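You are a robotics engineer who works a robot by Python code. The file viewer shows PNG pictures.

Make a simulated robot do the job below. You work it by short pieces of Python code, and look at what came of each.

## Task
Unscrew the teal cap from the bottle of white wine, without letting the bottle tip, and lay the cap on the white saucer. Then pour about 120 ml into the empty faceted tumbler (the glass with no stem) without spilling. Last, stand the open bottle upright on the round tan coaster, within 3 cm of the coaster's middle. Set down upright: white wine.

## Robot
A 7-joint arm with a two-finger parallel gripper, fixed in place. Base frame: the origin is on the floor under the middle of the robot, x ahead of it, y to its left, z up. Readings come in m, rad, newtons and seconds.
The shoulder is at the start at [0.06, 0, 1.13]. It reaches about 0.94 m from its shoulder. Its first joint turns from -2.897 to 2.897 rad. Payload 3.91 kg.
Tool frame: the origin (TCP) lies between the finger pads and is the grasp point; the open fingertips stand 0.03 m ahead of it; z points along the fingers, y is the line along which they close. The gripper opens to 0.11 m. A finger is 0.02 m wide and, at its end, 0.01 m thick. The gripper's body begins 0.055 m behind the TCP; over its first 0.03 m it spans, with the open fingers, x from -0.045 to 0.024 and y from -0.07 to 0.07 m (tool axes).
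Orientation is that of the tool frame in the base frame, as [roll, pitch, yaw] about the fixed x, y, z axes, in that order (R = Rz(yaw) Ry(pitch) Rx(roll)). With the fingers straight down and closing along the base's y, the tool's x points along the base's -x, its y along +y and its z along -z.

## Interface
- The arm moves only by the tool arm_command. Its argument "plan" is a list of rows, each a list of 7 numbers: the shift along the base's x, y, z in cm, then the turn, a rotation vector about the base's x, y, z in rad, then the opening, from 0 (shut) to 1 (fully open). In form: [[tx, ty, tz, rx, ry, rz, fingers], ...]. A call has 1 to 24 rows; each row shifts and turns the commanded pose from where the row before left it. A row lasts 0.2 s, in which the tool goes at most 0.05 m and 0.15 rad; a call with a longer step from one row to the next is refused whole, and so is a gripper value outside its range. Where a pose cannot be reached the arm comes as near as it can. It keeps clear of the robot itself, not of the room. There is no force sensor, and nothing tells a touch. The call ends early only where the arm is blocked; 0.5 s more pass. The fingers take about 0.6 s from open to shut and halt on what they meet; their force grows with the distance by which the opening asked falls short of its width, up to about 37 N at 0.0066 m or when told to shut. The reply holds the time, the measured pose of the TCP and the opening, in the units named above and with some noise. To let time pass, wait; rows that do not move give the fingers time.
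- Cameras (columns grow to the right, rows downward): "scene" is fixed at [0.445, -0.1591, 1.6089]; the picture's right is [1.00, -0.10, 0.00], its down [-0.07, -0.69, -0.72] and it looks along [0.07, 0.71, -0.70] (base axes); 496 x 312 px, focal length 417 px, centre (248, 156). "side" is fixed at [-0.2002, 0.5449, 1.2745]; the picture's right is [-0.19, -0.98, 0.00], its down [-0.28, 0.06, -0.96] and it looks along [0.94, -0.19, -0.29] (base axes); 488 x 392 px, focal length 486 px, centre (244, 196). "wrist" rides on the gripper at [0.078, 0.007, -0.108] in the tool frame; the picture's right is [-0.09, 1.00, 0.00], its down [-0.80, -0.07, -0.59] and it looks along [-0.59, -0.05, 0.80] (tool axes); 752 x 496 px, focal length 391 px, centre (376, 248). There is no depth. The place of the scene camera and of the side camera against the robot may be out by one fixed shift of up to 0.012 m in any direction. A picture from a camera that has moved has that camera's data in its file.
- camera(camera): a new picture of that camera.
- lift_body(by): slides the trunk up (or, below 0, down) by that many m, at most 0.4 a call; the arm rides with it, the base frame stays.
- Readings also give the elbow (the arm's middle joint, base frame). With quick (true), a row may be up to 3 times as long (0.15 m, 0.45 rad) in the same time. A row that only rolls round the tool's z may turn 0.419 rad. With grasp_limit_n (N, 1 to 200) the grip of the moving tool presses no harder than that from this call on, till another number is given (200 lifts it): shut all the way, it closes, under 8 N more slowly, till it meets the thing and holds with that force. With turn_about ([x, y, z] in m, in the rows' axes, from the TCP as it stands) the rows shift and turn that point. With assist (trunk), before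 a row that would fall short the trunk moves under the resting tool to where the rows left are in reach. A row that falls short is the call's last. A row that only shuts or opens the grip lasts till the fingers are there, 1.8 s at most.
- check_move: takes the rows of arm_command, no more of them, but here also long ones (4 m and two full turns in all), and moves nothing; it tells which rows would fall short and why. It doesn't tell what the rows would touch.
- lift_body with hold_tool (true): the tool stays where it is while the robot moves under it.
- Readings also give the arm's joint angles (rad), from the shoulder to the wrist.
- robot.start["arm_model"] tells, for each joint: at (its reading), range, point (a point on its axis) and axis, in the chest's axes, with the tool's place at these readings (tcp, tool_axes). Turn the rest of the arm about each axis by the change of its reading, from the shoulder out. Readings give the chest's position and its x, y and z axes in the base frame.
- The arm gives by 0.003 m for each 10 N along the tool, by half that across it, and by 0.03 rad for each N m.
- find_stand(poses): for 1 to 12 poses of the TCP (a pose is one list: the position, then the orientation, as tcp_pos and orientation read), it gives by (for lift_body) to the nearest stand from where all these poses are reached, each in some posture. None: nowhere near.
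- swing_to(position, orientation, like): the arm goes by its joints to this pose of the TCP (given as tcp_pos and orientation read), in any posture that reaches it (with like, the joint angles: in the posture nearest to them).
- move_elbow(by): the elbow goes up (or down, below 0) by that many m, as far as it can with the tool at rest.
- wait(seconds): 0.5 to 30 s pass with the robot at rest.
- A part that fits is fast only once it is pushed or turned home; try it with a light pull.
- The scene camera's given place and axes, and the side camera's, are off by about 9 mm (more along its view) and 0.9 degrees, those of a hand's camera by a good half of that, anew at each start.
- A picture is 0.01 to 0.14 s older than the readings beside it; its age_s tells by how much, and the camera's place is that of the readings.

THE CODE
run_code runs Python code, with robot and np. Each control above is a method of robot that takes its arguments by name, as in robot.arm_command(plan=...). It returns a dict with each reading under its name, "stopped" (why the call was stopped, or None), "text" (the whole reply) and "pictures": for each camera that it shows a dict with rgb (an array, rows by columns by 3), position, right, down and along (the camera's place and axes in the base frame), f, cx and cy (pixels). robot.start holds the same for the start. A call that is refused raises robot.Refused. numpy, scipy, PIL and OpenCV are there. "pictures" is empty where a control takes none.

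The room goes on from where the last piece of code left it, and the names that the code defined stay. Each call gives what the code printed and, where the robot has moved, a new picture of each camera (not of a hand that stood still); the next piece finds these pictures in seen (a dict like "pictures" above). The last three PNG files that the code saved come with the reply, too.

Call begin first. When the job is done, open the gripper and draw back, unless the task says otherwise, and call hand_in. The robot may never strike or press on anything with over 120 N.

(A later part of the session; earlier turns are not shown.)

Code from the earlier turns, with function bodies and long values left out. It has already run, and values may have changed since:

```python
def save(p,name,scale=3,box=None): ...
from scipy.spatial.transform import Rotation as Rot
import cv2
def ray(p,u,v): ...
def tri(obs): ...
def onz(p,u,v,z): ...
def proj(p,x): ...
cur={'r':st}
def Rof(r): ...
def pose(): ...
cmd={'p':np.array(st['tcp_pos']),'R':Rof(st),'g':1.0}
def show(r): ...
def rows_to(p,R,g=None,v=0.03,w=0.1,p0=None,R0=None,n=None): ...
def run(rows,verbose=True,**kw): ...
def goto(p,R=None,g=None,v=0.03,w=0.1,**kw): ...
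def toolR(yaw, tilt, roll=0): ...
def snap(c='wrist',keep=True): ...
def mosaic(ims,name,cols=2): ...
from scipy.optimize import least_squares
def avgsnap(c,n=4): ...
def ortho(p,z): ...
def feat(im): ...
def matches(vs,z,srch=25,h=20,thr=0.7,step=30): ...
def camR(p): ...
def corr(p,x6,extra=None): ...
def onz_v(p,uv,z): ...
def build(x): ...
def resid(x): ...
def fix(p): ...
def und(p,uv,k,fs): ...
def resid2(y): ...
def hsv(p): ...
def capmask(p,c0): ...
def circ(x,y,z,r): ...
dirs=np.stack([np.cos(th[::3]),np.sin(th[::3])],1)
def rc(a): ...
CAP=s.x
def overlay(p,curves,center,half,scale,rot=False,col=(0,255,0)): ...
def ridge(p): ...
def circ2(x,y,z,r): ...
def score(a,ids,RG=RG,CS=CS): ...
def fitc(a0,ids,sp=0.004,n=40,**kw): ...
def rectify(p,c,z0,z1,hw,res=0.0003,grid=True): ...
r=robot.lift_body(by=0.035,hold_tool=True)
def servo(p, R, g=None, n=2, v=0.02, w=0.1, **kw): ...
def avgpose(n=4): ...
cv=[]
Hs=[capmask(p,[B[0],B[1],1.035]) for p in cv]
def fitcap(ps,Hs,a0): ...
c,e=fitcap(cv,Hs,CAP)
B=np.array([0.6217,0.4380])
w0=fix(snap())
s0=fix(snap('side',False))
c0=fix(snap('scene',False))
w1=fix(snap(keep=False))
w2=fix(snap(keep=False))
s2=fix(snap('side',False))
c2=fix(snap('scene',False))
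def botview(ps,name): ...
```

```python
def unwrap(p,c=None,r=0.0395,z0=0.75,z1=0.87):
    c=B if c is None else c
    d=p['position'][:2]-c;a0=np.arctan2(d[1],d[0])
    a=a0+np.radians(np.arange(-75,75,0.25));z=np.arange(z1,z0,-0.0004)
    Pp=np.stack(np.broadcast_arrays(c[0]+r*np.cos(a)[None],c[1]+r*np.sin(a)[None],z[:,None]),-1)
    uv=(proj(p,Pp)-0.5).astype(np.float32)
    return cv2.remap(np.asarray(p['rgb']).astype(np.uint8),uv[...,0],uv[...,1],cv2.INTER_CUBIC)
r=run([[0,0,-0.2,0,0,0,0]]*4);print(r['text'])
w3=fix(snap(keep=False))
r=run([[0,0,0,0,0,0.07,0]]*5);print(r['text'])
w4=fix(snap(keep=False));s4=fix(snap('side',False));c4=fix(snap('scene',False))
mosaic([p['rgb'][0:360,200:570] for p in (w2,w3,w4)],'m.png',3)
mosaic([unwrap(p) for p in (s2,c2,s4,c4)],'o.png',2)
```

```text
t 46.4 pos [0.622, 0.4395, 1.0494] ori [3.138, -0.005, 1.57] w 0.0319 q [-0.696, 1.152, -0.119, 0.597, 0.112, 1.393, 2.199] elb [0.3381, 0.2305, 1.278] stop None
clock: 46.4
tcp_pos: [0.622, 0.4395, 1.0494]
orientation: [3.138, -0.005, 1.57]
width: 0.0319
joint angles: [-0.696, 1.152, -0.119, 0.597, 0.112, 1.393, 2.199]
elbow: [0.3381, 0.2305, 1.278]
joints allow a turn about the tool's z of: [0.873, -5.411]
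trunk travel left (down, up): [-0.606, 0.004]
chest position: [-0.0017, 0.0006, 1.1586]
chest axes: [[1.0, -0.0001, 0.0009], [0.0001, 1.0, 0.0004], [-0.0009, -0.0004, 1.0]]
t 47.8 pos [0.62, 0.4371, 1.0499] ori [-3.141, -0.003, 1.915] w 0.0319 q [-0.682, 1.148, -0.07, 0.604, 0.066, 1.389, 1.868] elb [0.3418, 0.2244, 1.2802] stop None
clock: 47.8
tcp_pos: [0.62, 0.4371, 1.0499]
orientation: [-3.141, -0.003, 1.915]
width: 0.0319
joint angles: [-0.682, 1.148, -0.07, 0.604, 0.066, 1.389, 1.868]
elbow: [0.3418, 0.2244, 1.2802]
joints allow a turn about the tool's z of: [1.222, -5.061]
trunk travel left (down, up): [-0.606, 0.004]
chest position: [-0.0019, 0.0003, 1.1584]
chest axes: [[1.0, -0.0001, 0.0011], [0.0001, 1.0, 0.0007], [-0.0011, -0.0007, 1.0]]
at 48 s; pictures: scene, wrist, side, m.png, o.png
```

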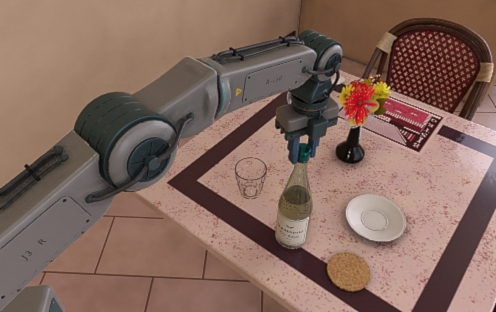

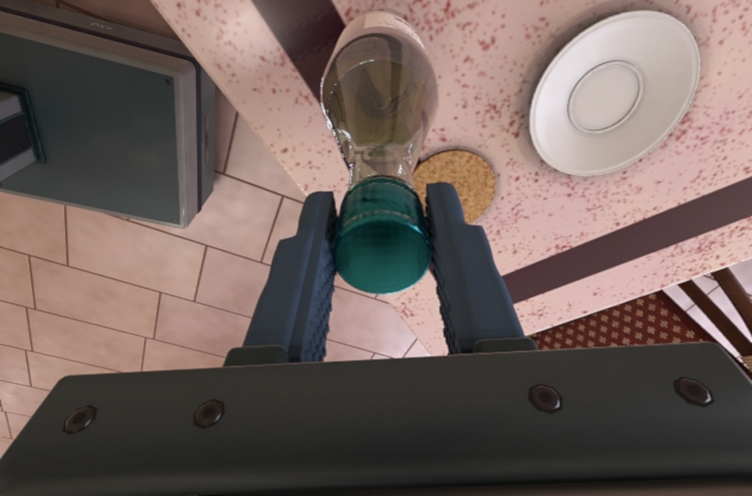

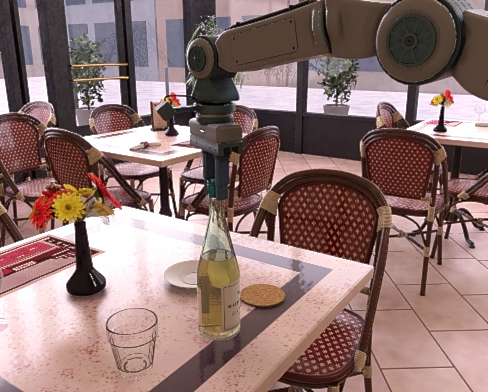

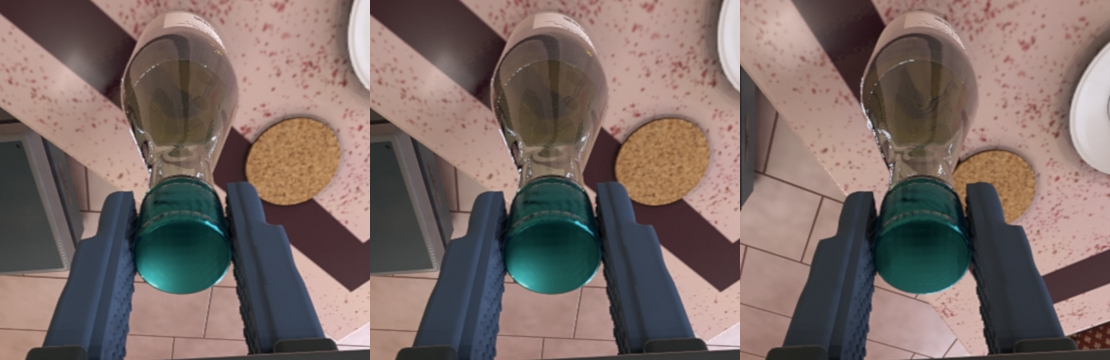

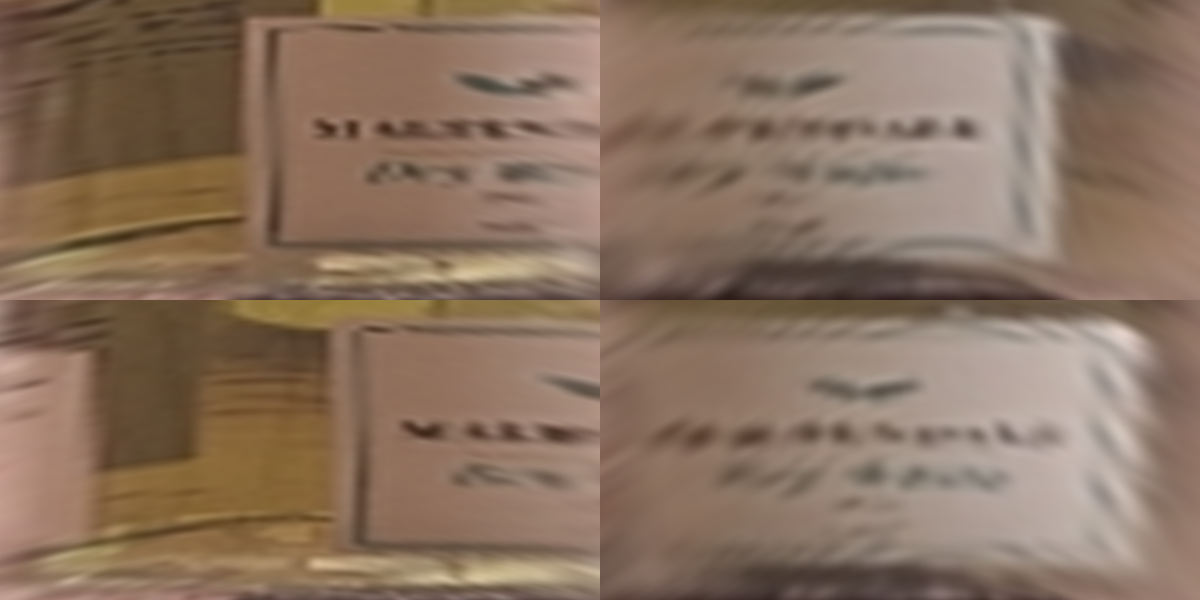

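```python
def chest(r): 
    a=np.array(r['chest axes']);return 'chest',r['chest position'],'tilt',a[2][:2]
r=run([[0,0,-0.2,0,0,0,0]]*4+[[0]*7]);print(*chest(r))
w5=fix(snap(keep=False));s5=fix(snap('side',False));c5=fix(snap('scene',False))
r=run([[0,0,0,0,0,0.07,0]]*5);print(*chest(r))
w6=fix(snap(keep=False));s6=fix(snap('side',False));c6=fix(snap('scene',False))
mosaic([p['rgb'][0:360,200:570] for p in (w4,w5,w6)],'m.png',3)
mosaic([unwrap(p) for p in (s5,c5,s6,c6)],'o.png',2)
botview([s2,s5,s6,c2,c6],'b.png')
```

```text
t 48.9 pos [0.6199, 0.4369, 1.0498] ori [3.136, -0.004, 1.921] w 0.0319 q [-0.681, 1.148, -0.07, 0.604, 0.066, 1.384, 1.864] elb [0.3426, 0.2255, 1.2781] stop None
chest [-0.002, -0.0012, 1.1577] tilt [-0.002  -0.0013]
t 50.2 pos [0.6205, 0.4373, 1.0499] ori [3.133, -0.003, 2.263] w 0.0319 q [-0.667, 1.155, -0.019, 0.59, 0.023, 1.393, 1.532] elb [0.3451, 0.2253, 1.2787] stop None
chest [-0.0022, -0.0014, 1.1576] tilt [-0.0021 -0.0015]
at 50 s; pictures: scene, wrist, side, m.png, o.png, b.png
```

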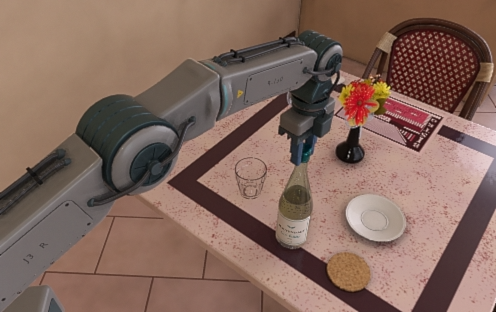

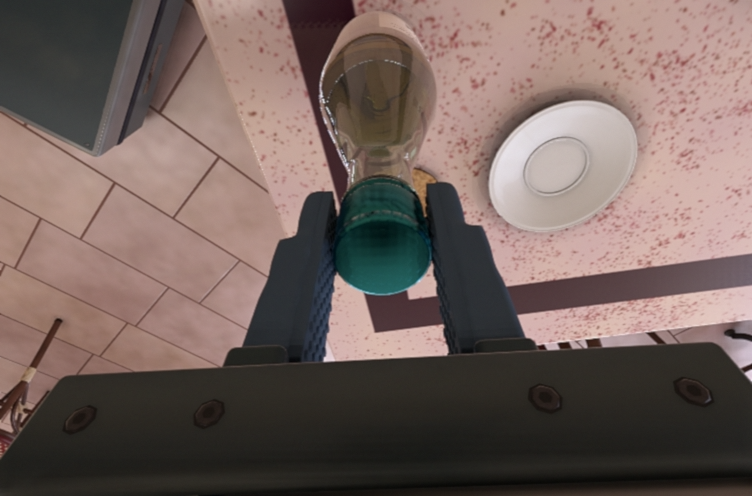

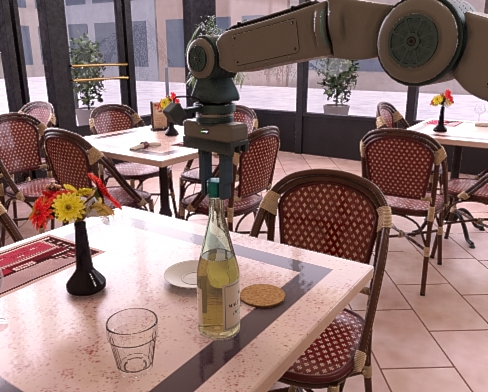

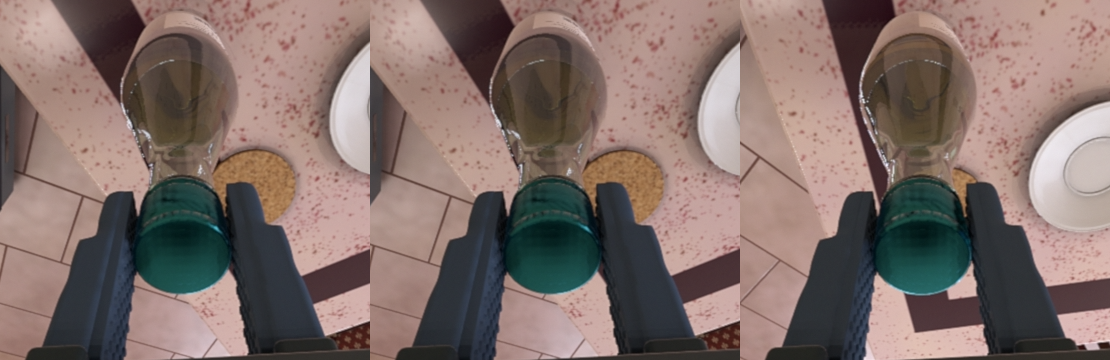

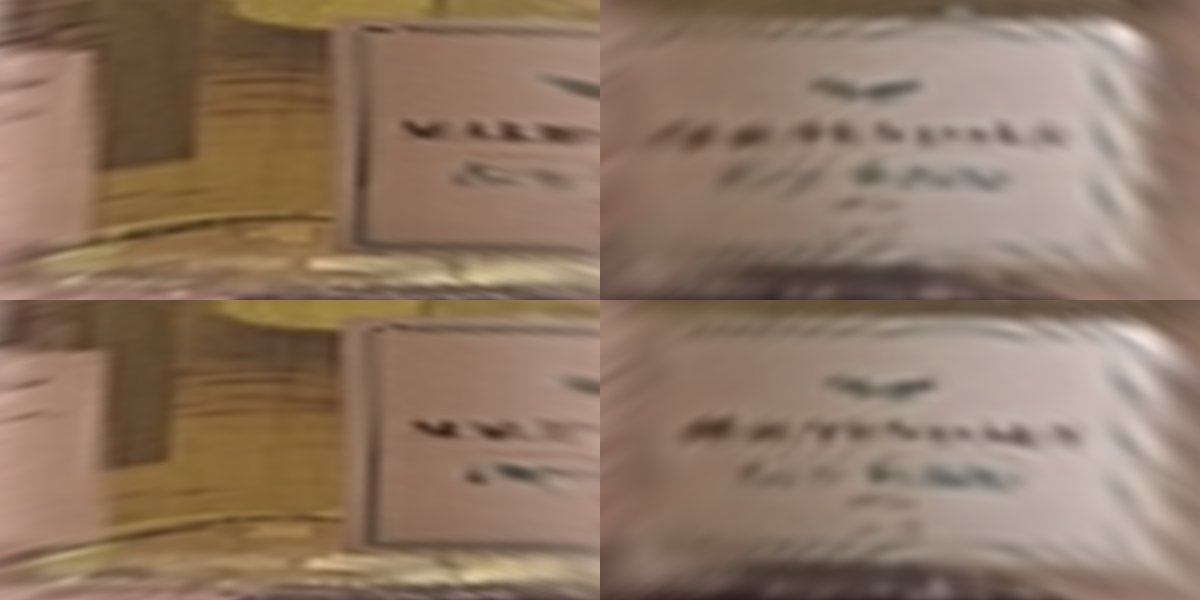

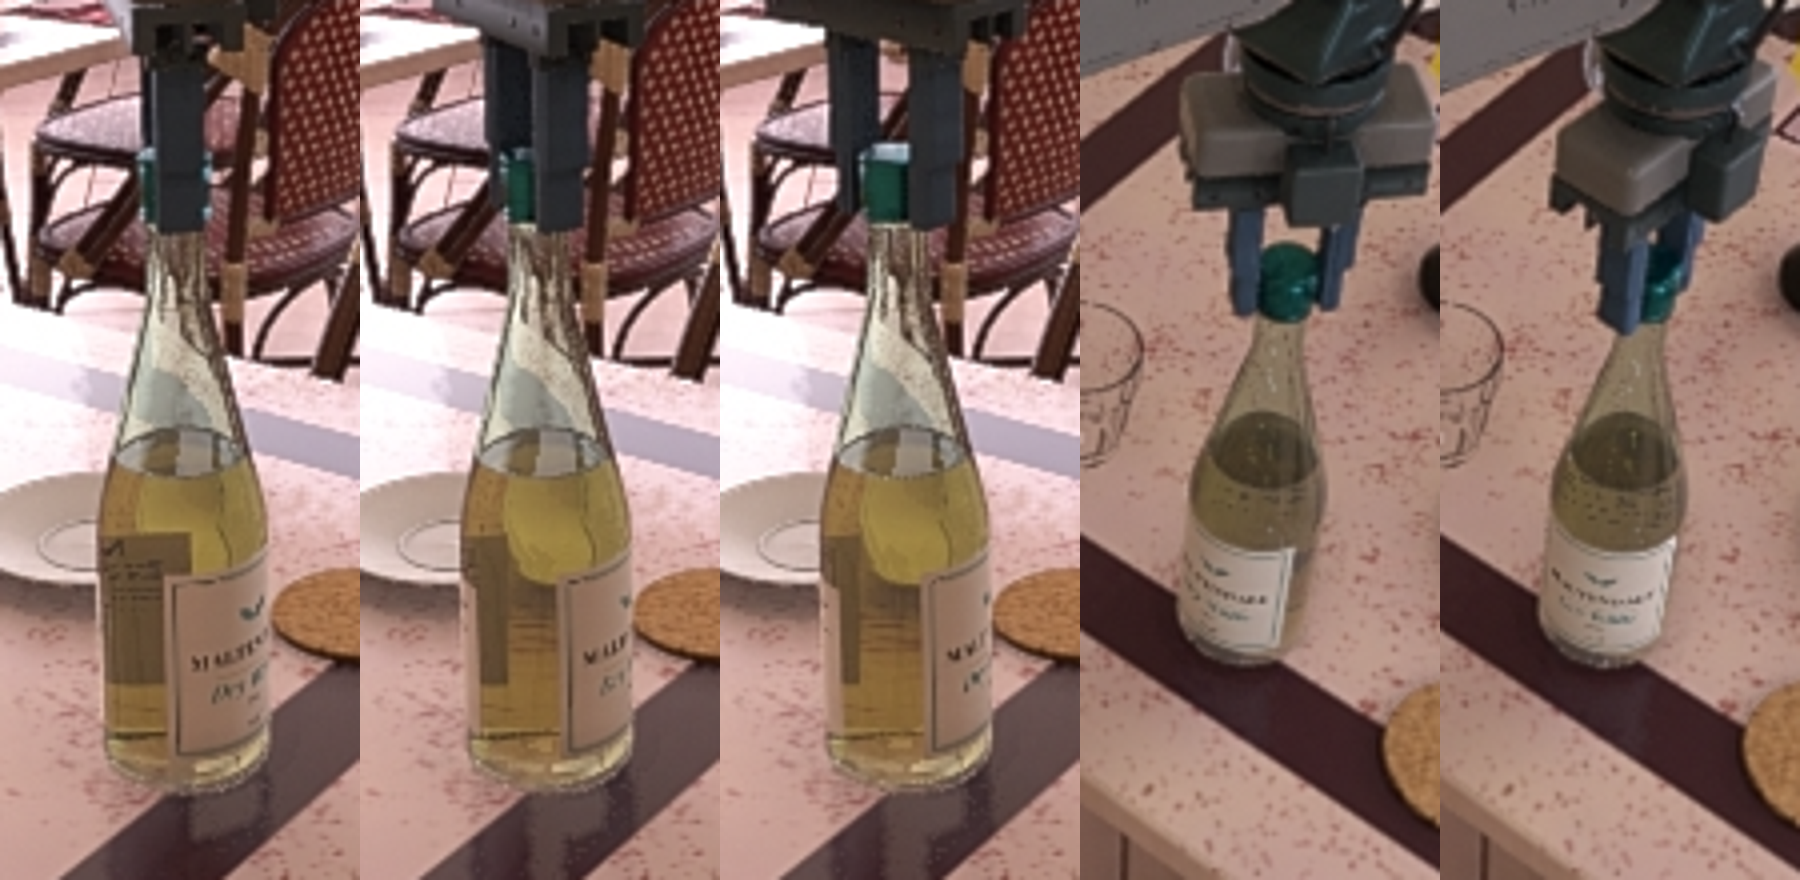

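```python
r=run([[0,0,0.02,0,0,0.1,0]]*7);print(*chest(r))
w7=fix(snap(keep=False));s7=fix(snap('side',False));c7=fix(snap('scene',False))
r=run([[0,0,0.2,0,0,0,0]]*4+[[0,0,0.02,0,0,0.1,0]]*5);print(*chest(r))
w8=fix(snap(keep=False));s8=fix(snap('side',False));c8=fix(snap('scene',False))
mosaic([p['rgb'][0:360,200:570] for p in (w6,w7,w8)],'m.png',3)
mosaic([unwrap(p) for p in (s6,c6,s7,c7,s8,c8)],'o.png',2)
print(cmd['p'],cmd['R'].as_euler('xyz'))
```

```text
t 52.0 pos [0.6203, 0.4368, 1.0502] ori [3.134, 0.003, 2.97] w 0.0319 q [-0.637, 1.15, 0.08, 0.602, -0.07, 1.386, 0.855] elb [0.3508, 0.2193, 1.2792] stop None
chest [-0.0021, -0.0013, 1.1576] tilt [-0.002  -0.0013]
t 54.4 pos [0.6204, 0.4388, 1.0518] ori [3.139, 0.002, -2.811] w 0.0319 q [-0.621, 1.154, 0.148, 0.595, -0.134, 1.398, 0.374] elb [0.3542, 0.2157, 1.28] stop None
chest [-0.0013, -0.0014, 1.1586] tilt [-0.0009 -0.0006]
[0.6217 0.438  1.0444] [ 3.1416  0.     -2.8124]
at 54 s; pictures: scene, wrist, side, m.png, o.png
```

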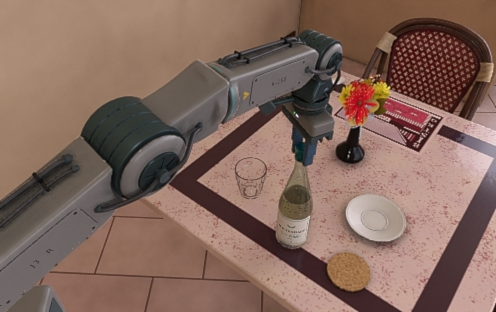

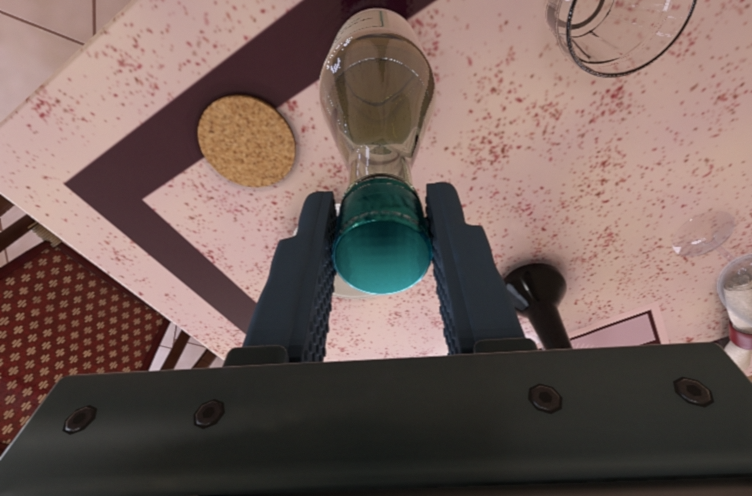

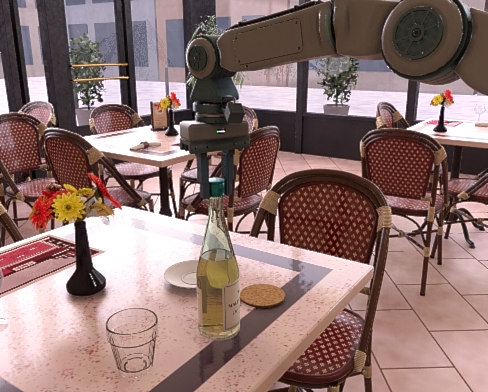

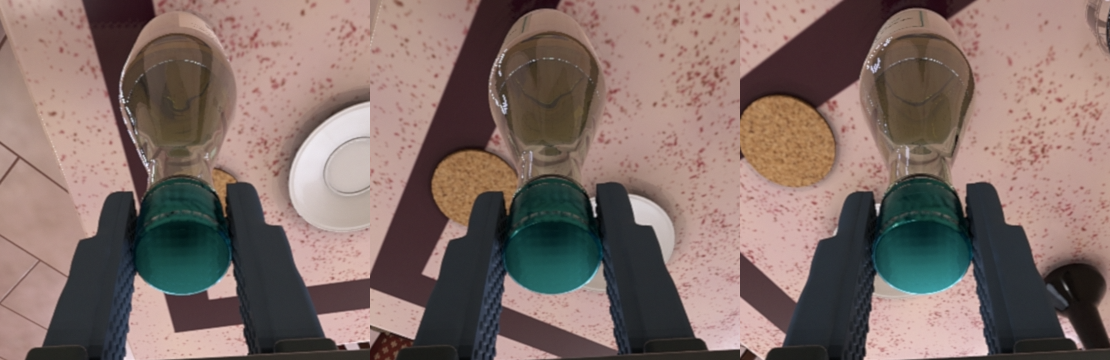

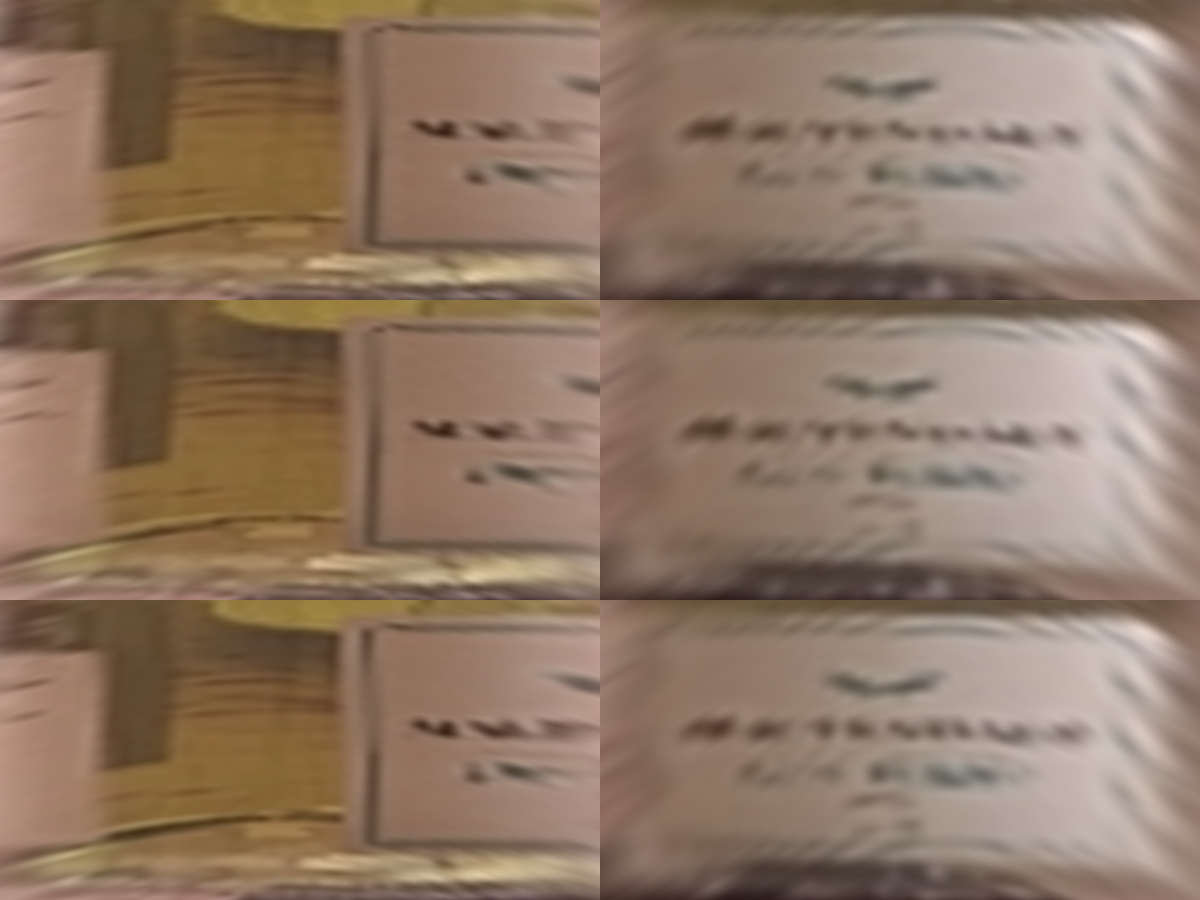

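```python
r=run([[0,0,0.15,0,0,0,0]]*2+[[0,0,0.012,0,0,0.125,0]]*12);print(*chest(r))
w9=fix(snap(keep=False));s9=fix(snap('side',False));c9=fix(snap('scene',False))
r=run([[0,0,0.012,0,0,0.125,0]]*12);print(*chest(r));print(r['text'])
w10=fix(snap(keep=False));s10=fix(snap('side',False));c10=fix(snap('scene',False))
mosaic([p['rgb'][0:360,200:570] for p in (w8,w9,w10)],'m.png',3)
botview([s8,s9,s10,c8,c10],'b.png')
print(cmd['p'],cmd['R'].as_euler('xyz'))
```

```text
t 57.6 pos [0.6242, 0.437, 1.0509] ori [3.136, 0.0, -1.309] w 0.0319 q [-0.567, 1.171, 0.346, 0.579, -0.318, 1.428, -1.077] elb [0.3601, 0.2044, 1.2729] stop None
chest [-0.0003, -0.0004, 1.1586] tilt [-0.0003 -0.0003]
t 60.7 pos [0.6213, 0.437, 1.0525] ori [3.135, -0.005, 0.19] w 0.0319 q [-0.518, 1.178, 0.527, 0.607, -0.497, 1.429, -2.519] elb [0.3651, 0.1966, 1.2744] stop None
chest [-0.0003, -0.0003, 1.1586] tilt [-0.0003 -0.0002]
clock: 60.7
tcp_pos: [0.6213, 0.437, 1.0525]
orientation: [3.135, -0.005, 0.19]
width: 0.0319
joint angles: [-0.518, 1.178, 0.527, 0.607, -0.497, 1.429, -2.519]
elbow: [0.3651, 0.1966, 1.2744]
joints allow a turn about the tool's z of: [5.76, -0.524]
trunk travel left (down, up): [-0.606, 0.004]
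chest position: [-0.0003, -0.0003, 1.1586]
chest axes: [[1.0, 0.0, 0.0003], [0.0, 1.0, 0.0002], [-0.0003, -0.0002, 1.0]]
[0.6217 0.438  1.0503] [-3.1416  0.      0.1876]
at 61 s; pictures: scene, wrist, side, m.png, b.png
```

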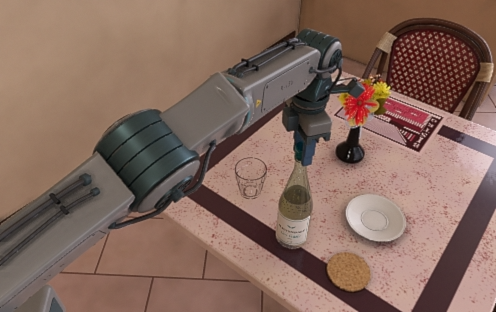

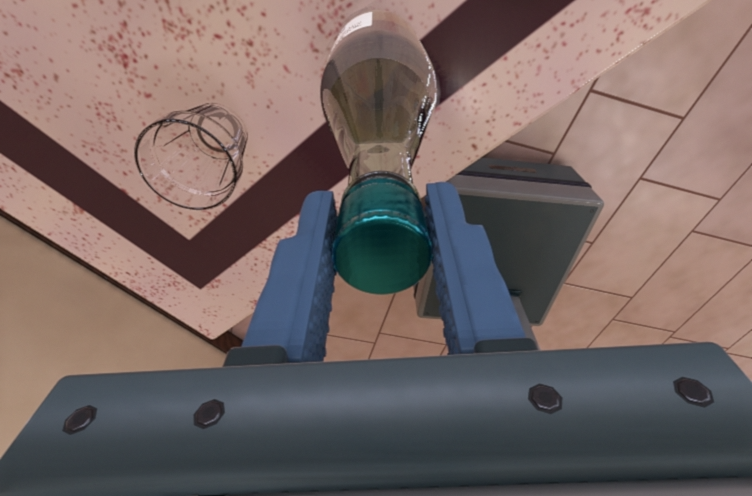

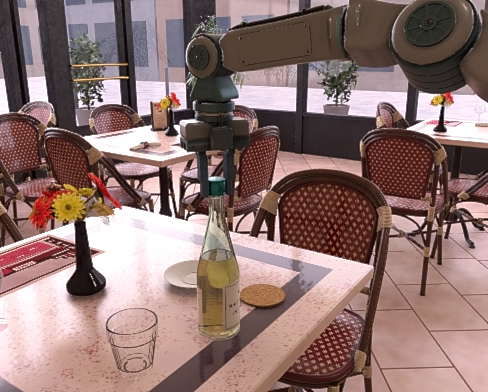

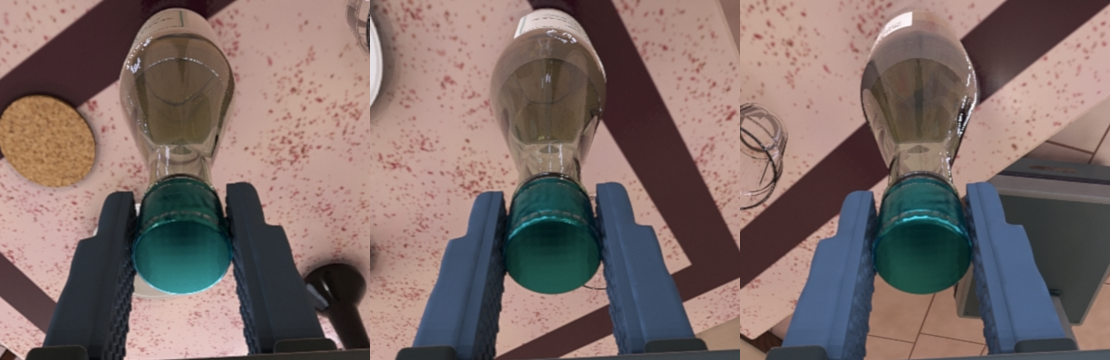

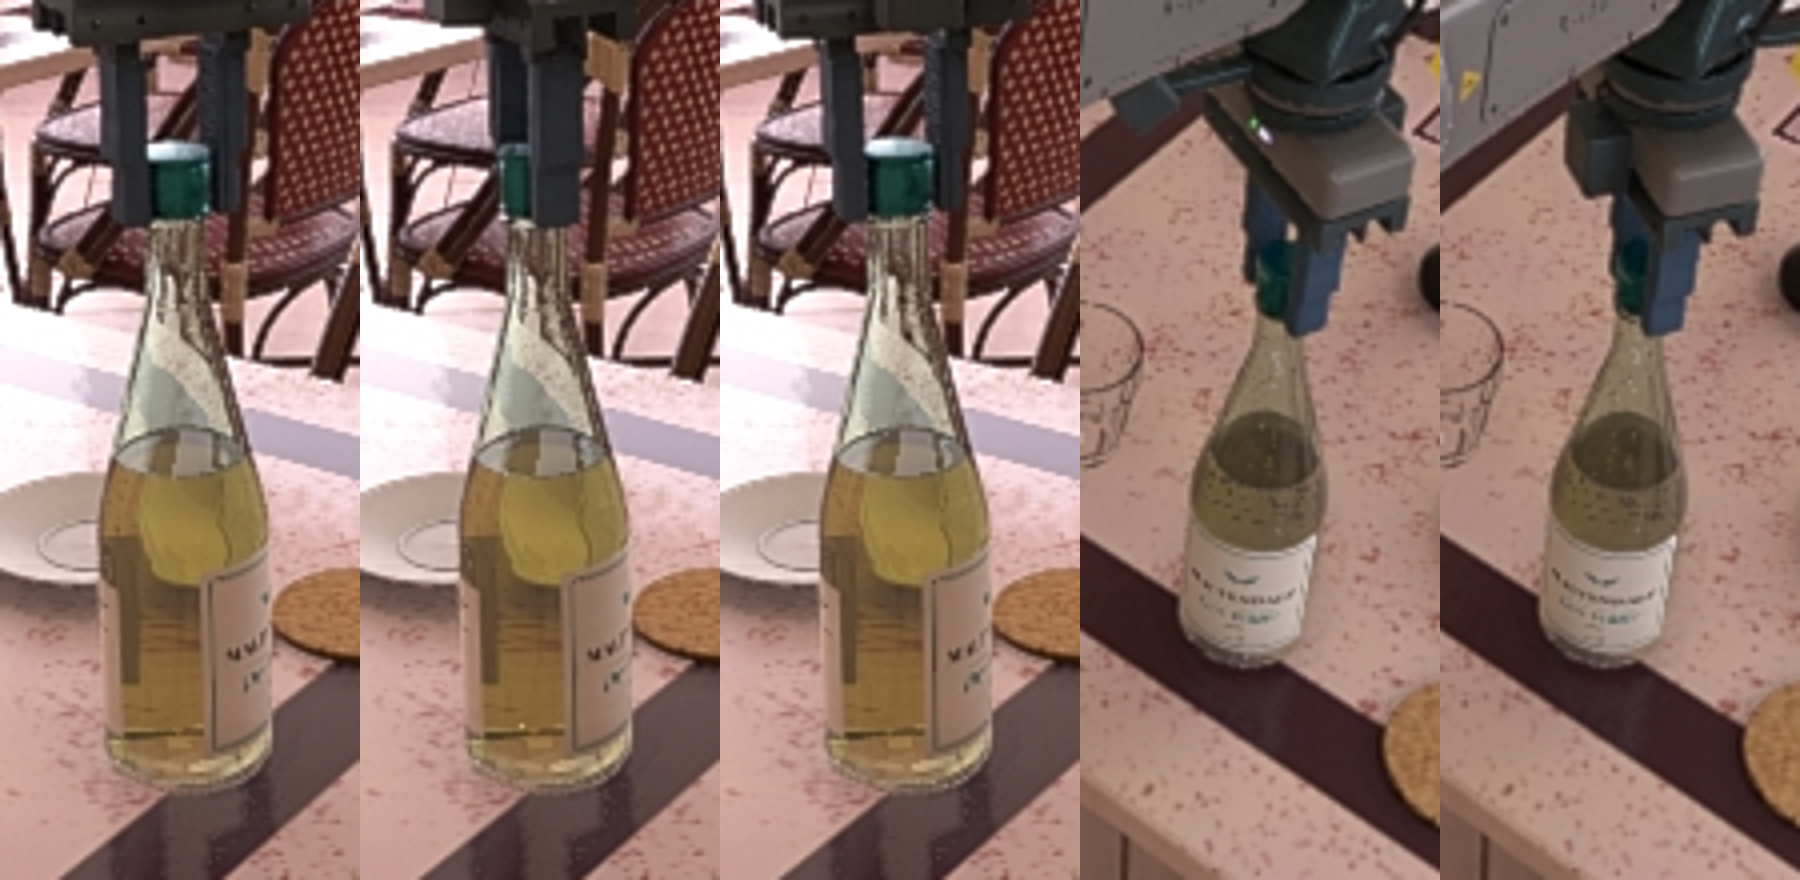

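```python
r=run([[0,0,0.03,0,0,0.1,0]]*4);print(*chest(r))
for i in range(2):
    r=run([[0,0,0.1,0,0,0,0]]*2);print(*chest(r),cmd['p'])
w11=fix(snap(keep=False));s11=fix(snap('side',False));c11=fix(snap('scene',False))
botview([s10,s11,c10,c11],'b.png')
```

```text
t 61.8 pos [0.6215, 0.4387, 1.052] ori [3.138, -0.004, 0.588] w 0.0319 q [-0.506, 1.187, 0.576, 0.599, -0.539, 1.44, -2.908] elb [0.3664, 0.1944, 1.2724] stop None
chest [-0.0003, -0.0001, 1.1586] tilt [-0.0002  0.    ]
t 62.3 pos [0.622, 0.4389, 1.052] ori [3.139, 0.001, 0.589] w 0.0319 q [-0.508, 1.192, 0.576, 0.59, -0.538, 1.445, -2.911] elb [0.3702, 0.1933, 1.2706] stop None
chest [-0.0, -0.0, 1.1585] tilt [0.     0.0001] [0.6217 0.438  1.0535]
t 63.0 pos [0.6235, 0.4386, 1.0545] ori [3.141, -0.001, 0.589] w 0.0319 q [-0.506, 1.187, 0.578, 0.597, -0.536, 1.442, -2.911] elb [0.3706, 0.194, 1.2699] stop None
chest [0.0002, 0.0001, 1.1586] tilt [0.0002 0.0002] [0.6217 0.438  1.0555]
at 63 s; pictures: scene, wrist, side, b.png
```

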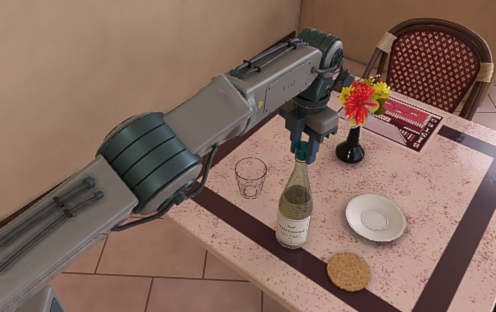

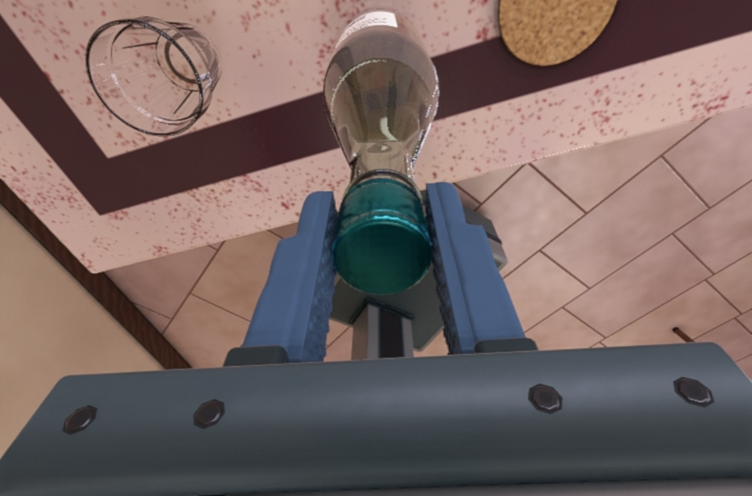

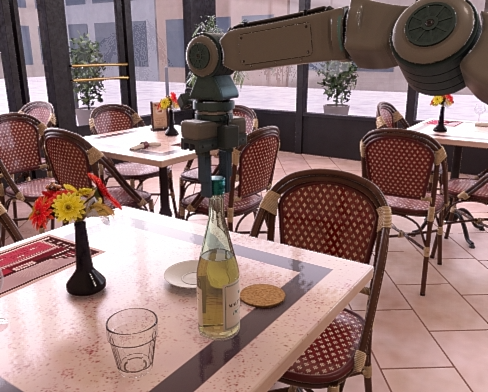

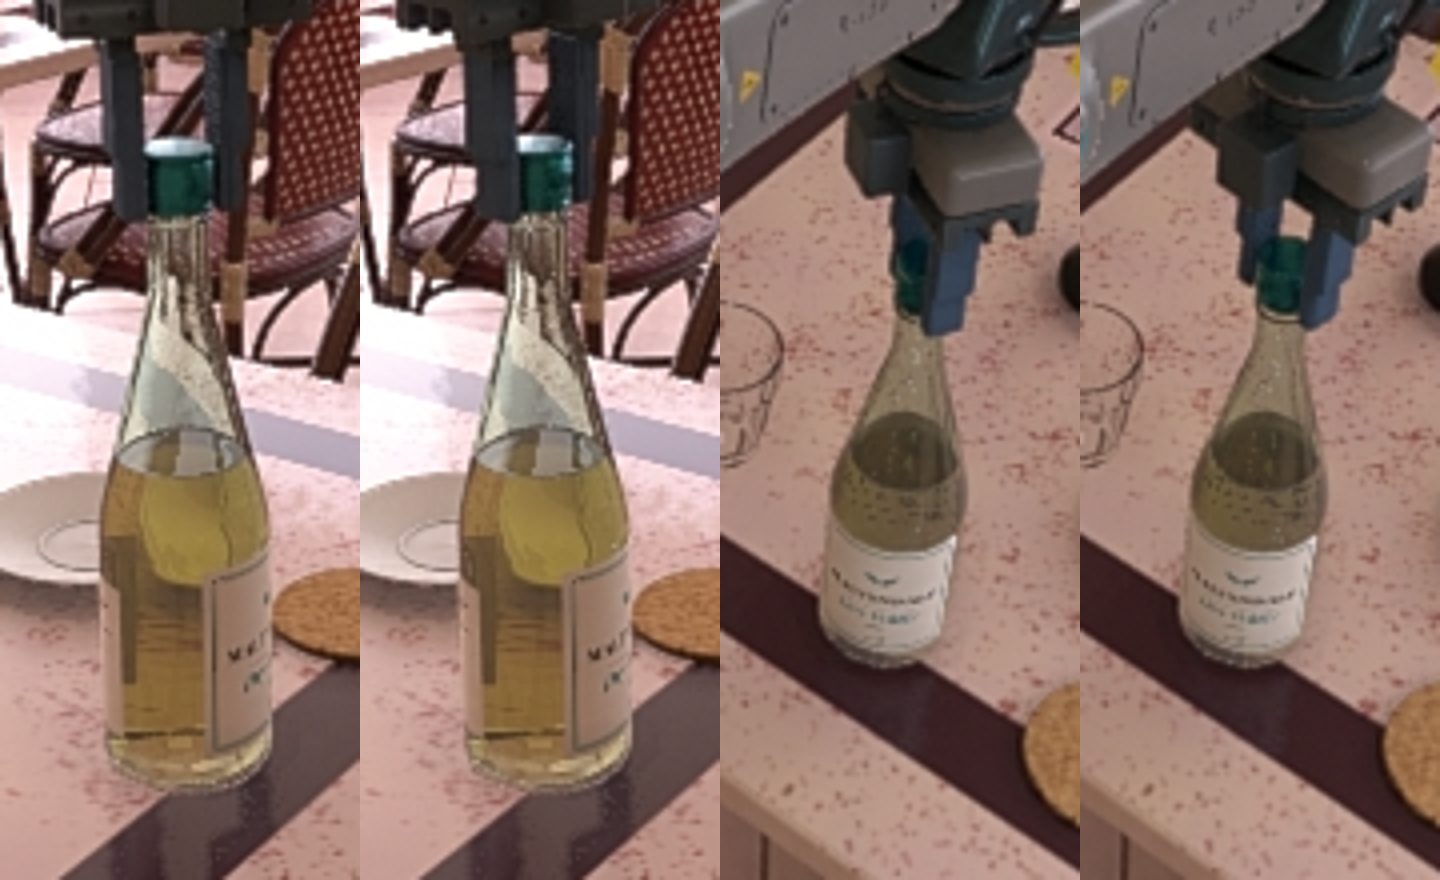

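```python
r=run([[0,0,0.1,0,0,0,0]]*2);print(*chest(r),cmd['p'])
w12=fix(snap(keep=False));s12=fix(snap('side',False));c12=fix(snap('scene',False))
botview([s10,s11,s12,c12],'b.png')
```

```text
t 63.5 pos [0.6217, 0.4391, 1.0551] ori [3.141, -0.001, 0.59] w 0.0319 q [-0.506, 1.185, 0.578, 0.592, -0.534, 1.447, -2.911] elb [0.3678, 0.1919, 1.2717] stop None
chest [0.0002, 0.0001, 1.1586] tilt [0.0002 0.0002] [0.6217 0.438  1.0575]
at 64 s; pictures: scene, wrist, side, b.png
```

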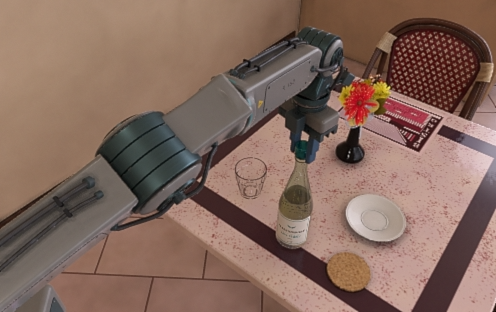

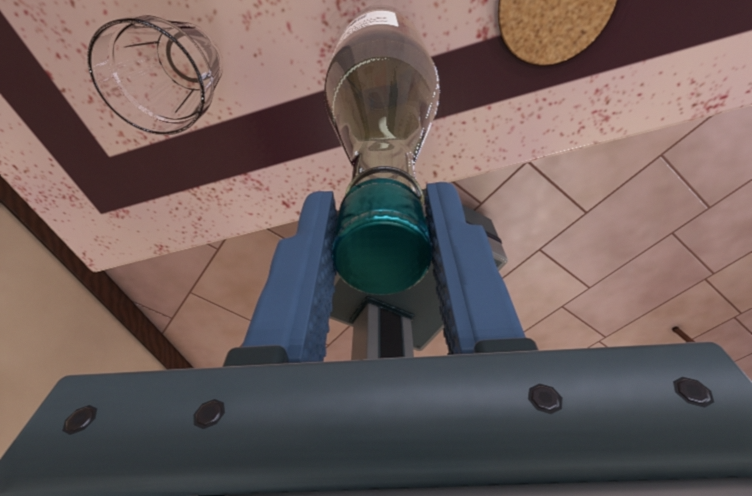

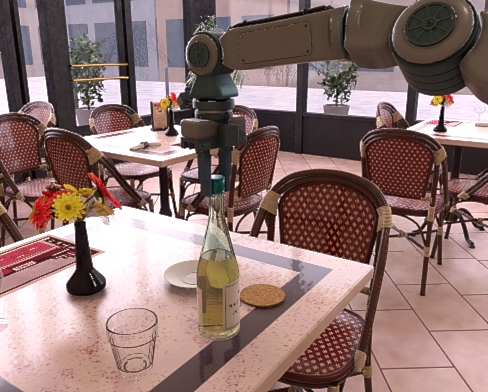

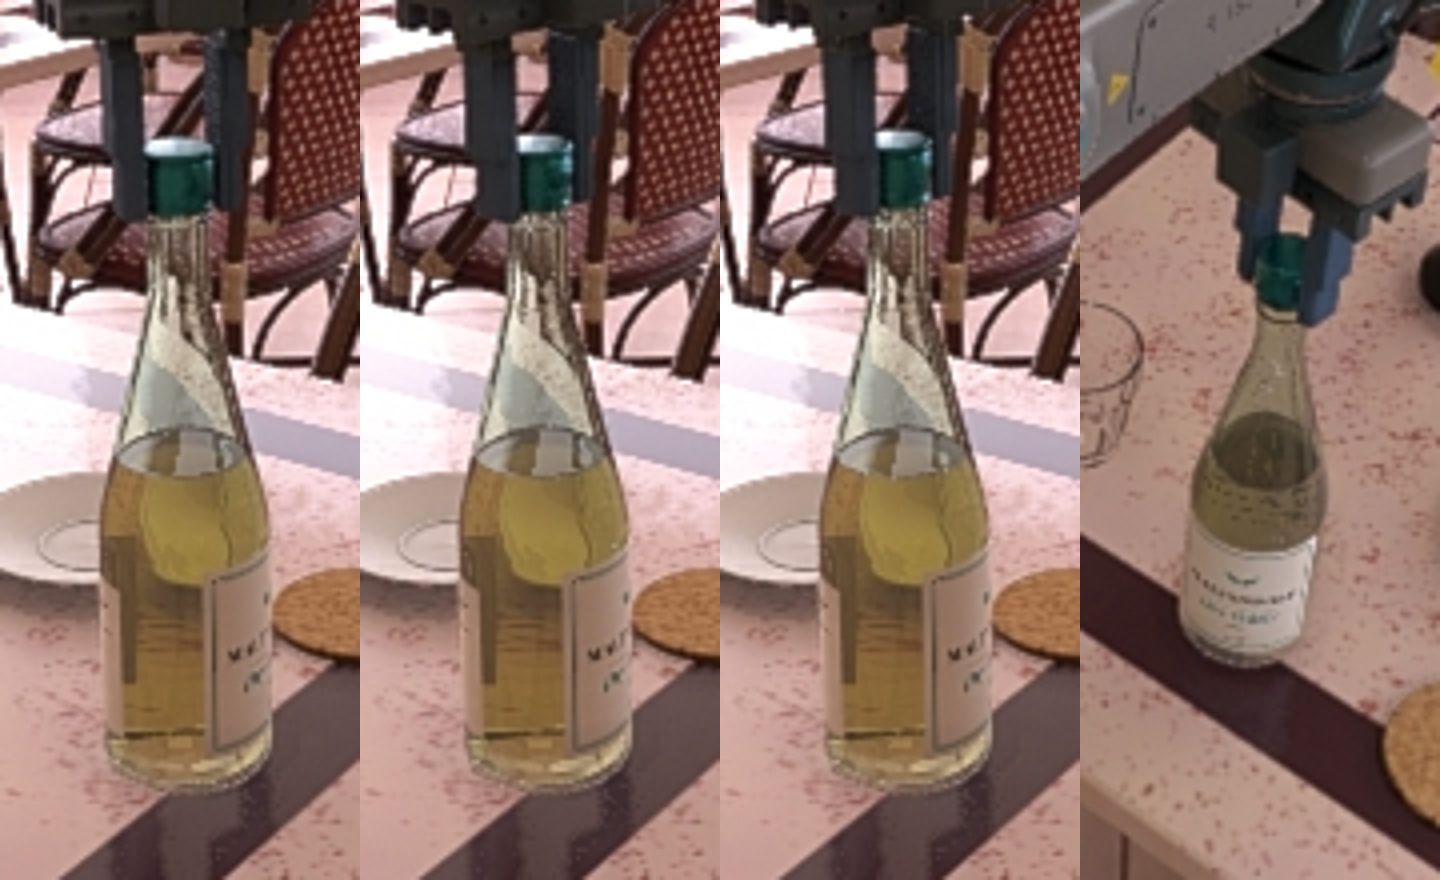

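```python
r=run([[0,0,-0.15,0,0,0,0]]*3);print(*chest(r),cmd['p'])
run([[0,0,0,0,0,0,0.33]]);run([[0,0,0,0,0,0,0.6]])
w13=fix(snap(keep=False));s13=fix(snap('side',False));c13=fix(snap('scene',False))
botview([s10,s12,s13,c13],'b.png')
```

```text
t 64.4 pos [0.6229, 0.4388, 1.0518] ori [3.14, -0.001, 0.589] w 0.0319 q [-0.506, 1.19, 0.576, 0.593, -0.536, 1.442, -2.911] elb [0.3671, 0.1964, 1.2718] stop None
chest [0.0001, 0.0001, 1.1586] tilt [0.0001 0.0001] [0.6217 0.438  1.053 ]
t 65.1 pos [0.6231, 0.4392, 1.0524] ori [3.142, -0.003, 0.59] w 0.0363 q [-0.508, 1.192, 0.576, 0.59, -0.536, 1.442, -2.911] elb [0.368, 0.1978, 1.2701] stop None
t 65.7 pos [0.6224, 0.4389, 1.0517] ori [-3.141, -0.001, 0.589] w 0.0661 q [-0.506, 1.189, 0.576, 0.595, -0.536, 1.442, -2.911] elb [0.3686, 0.1963, 1.2711] stop None
at 66 s; pictures: scene, wrist, side, b.png
```

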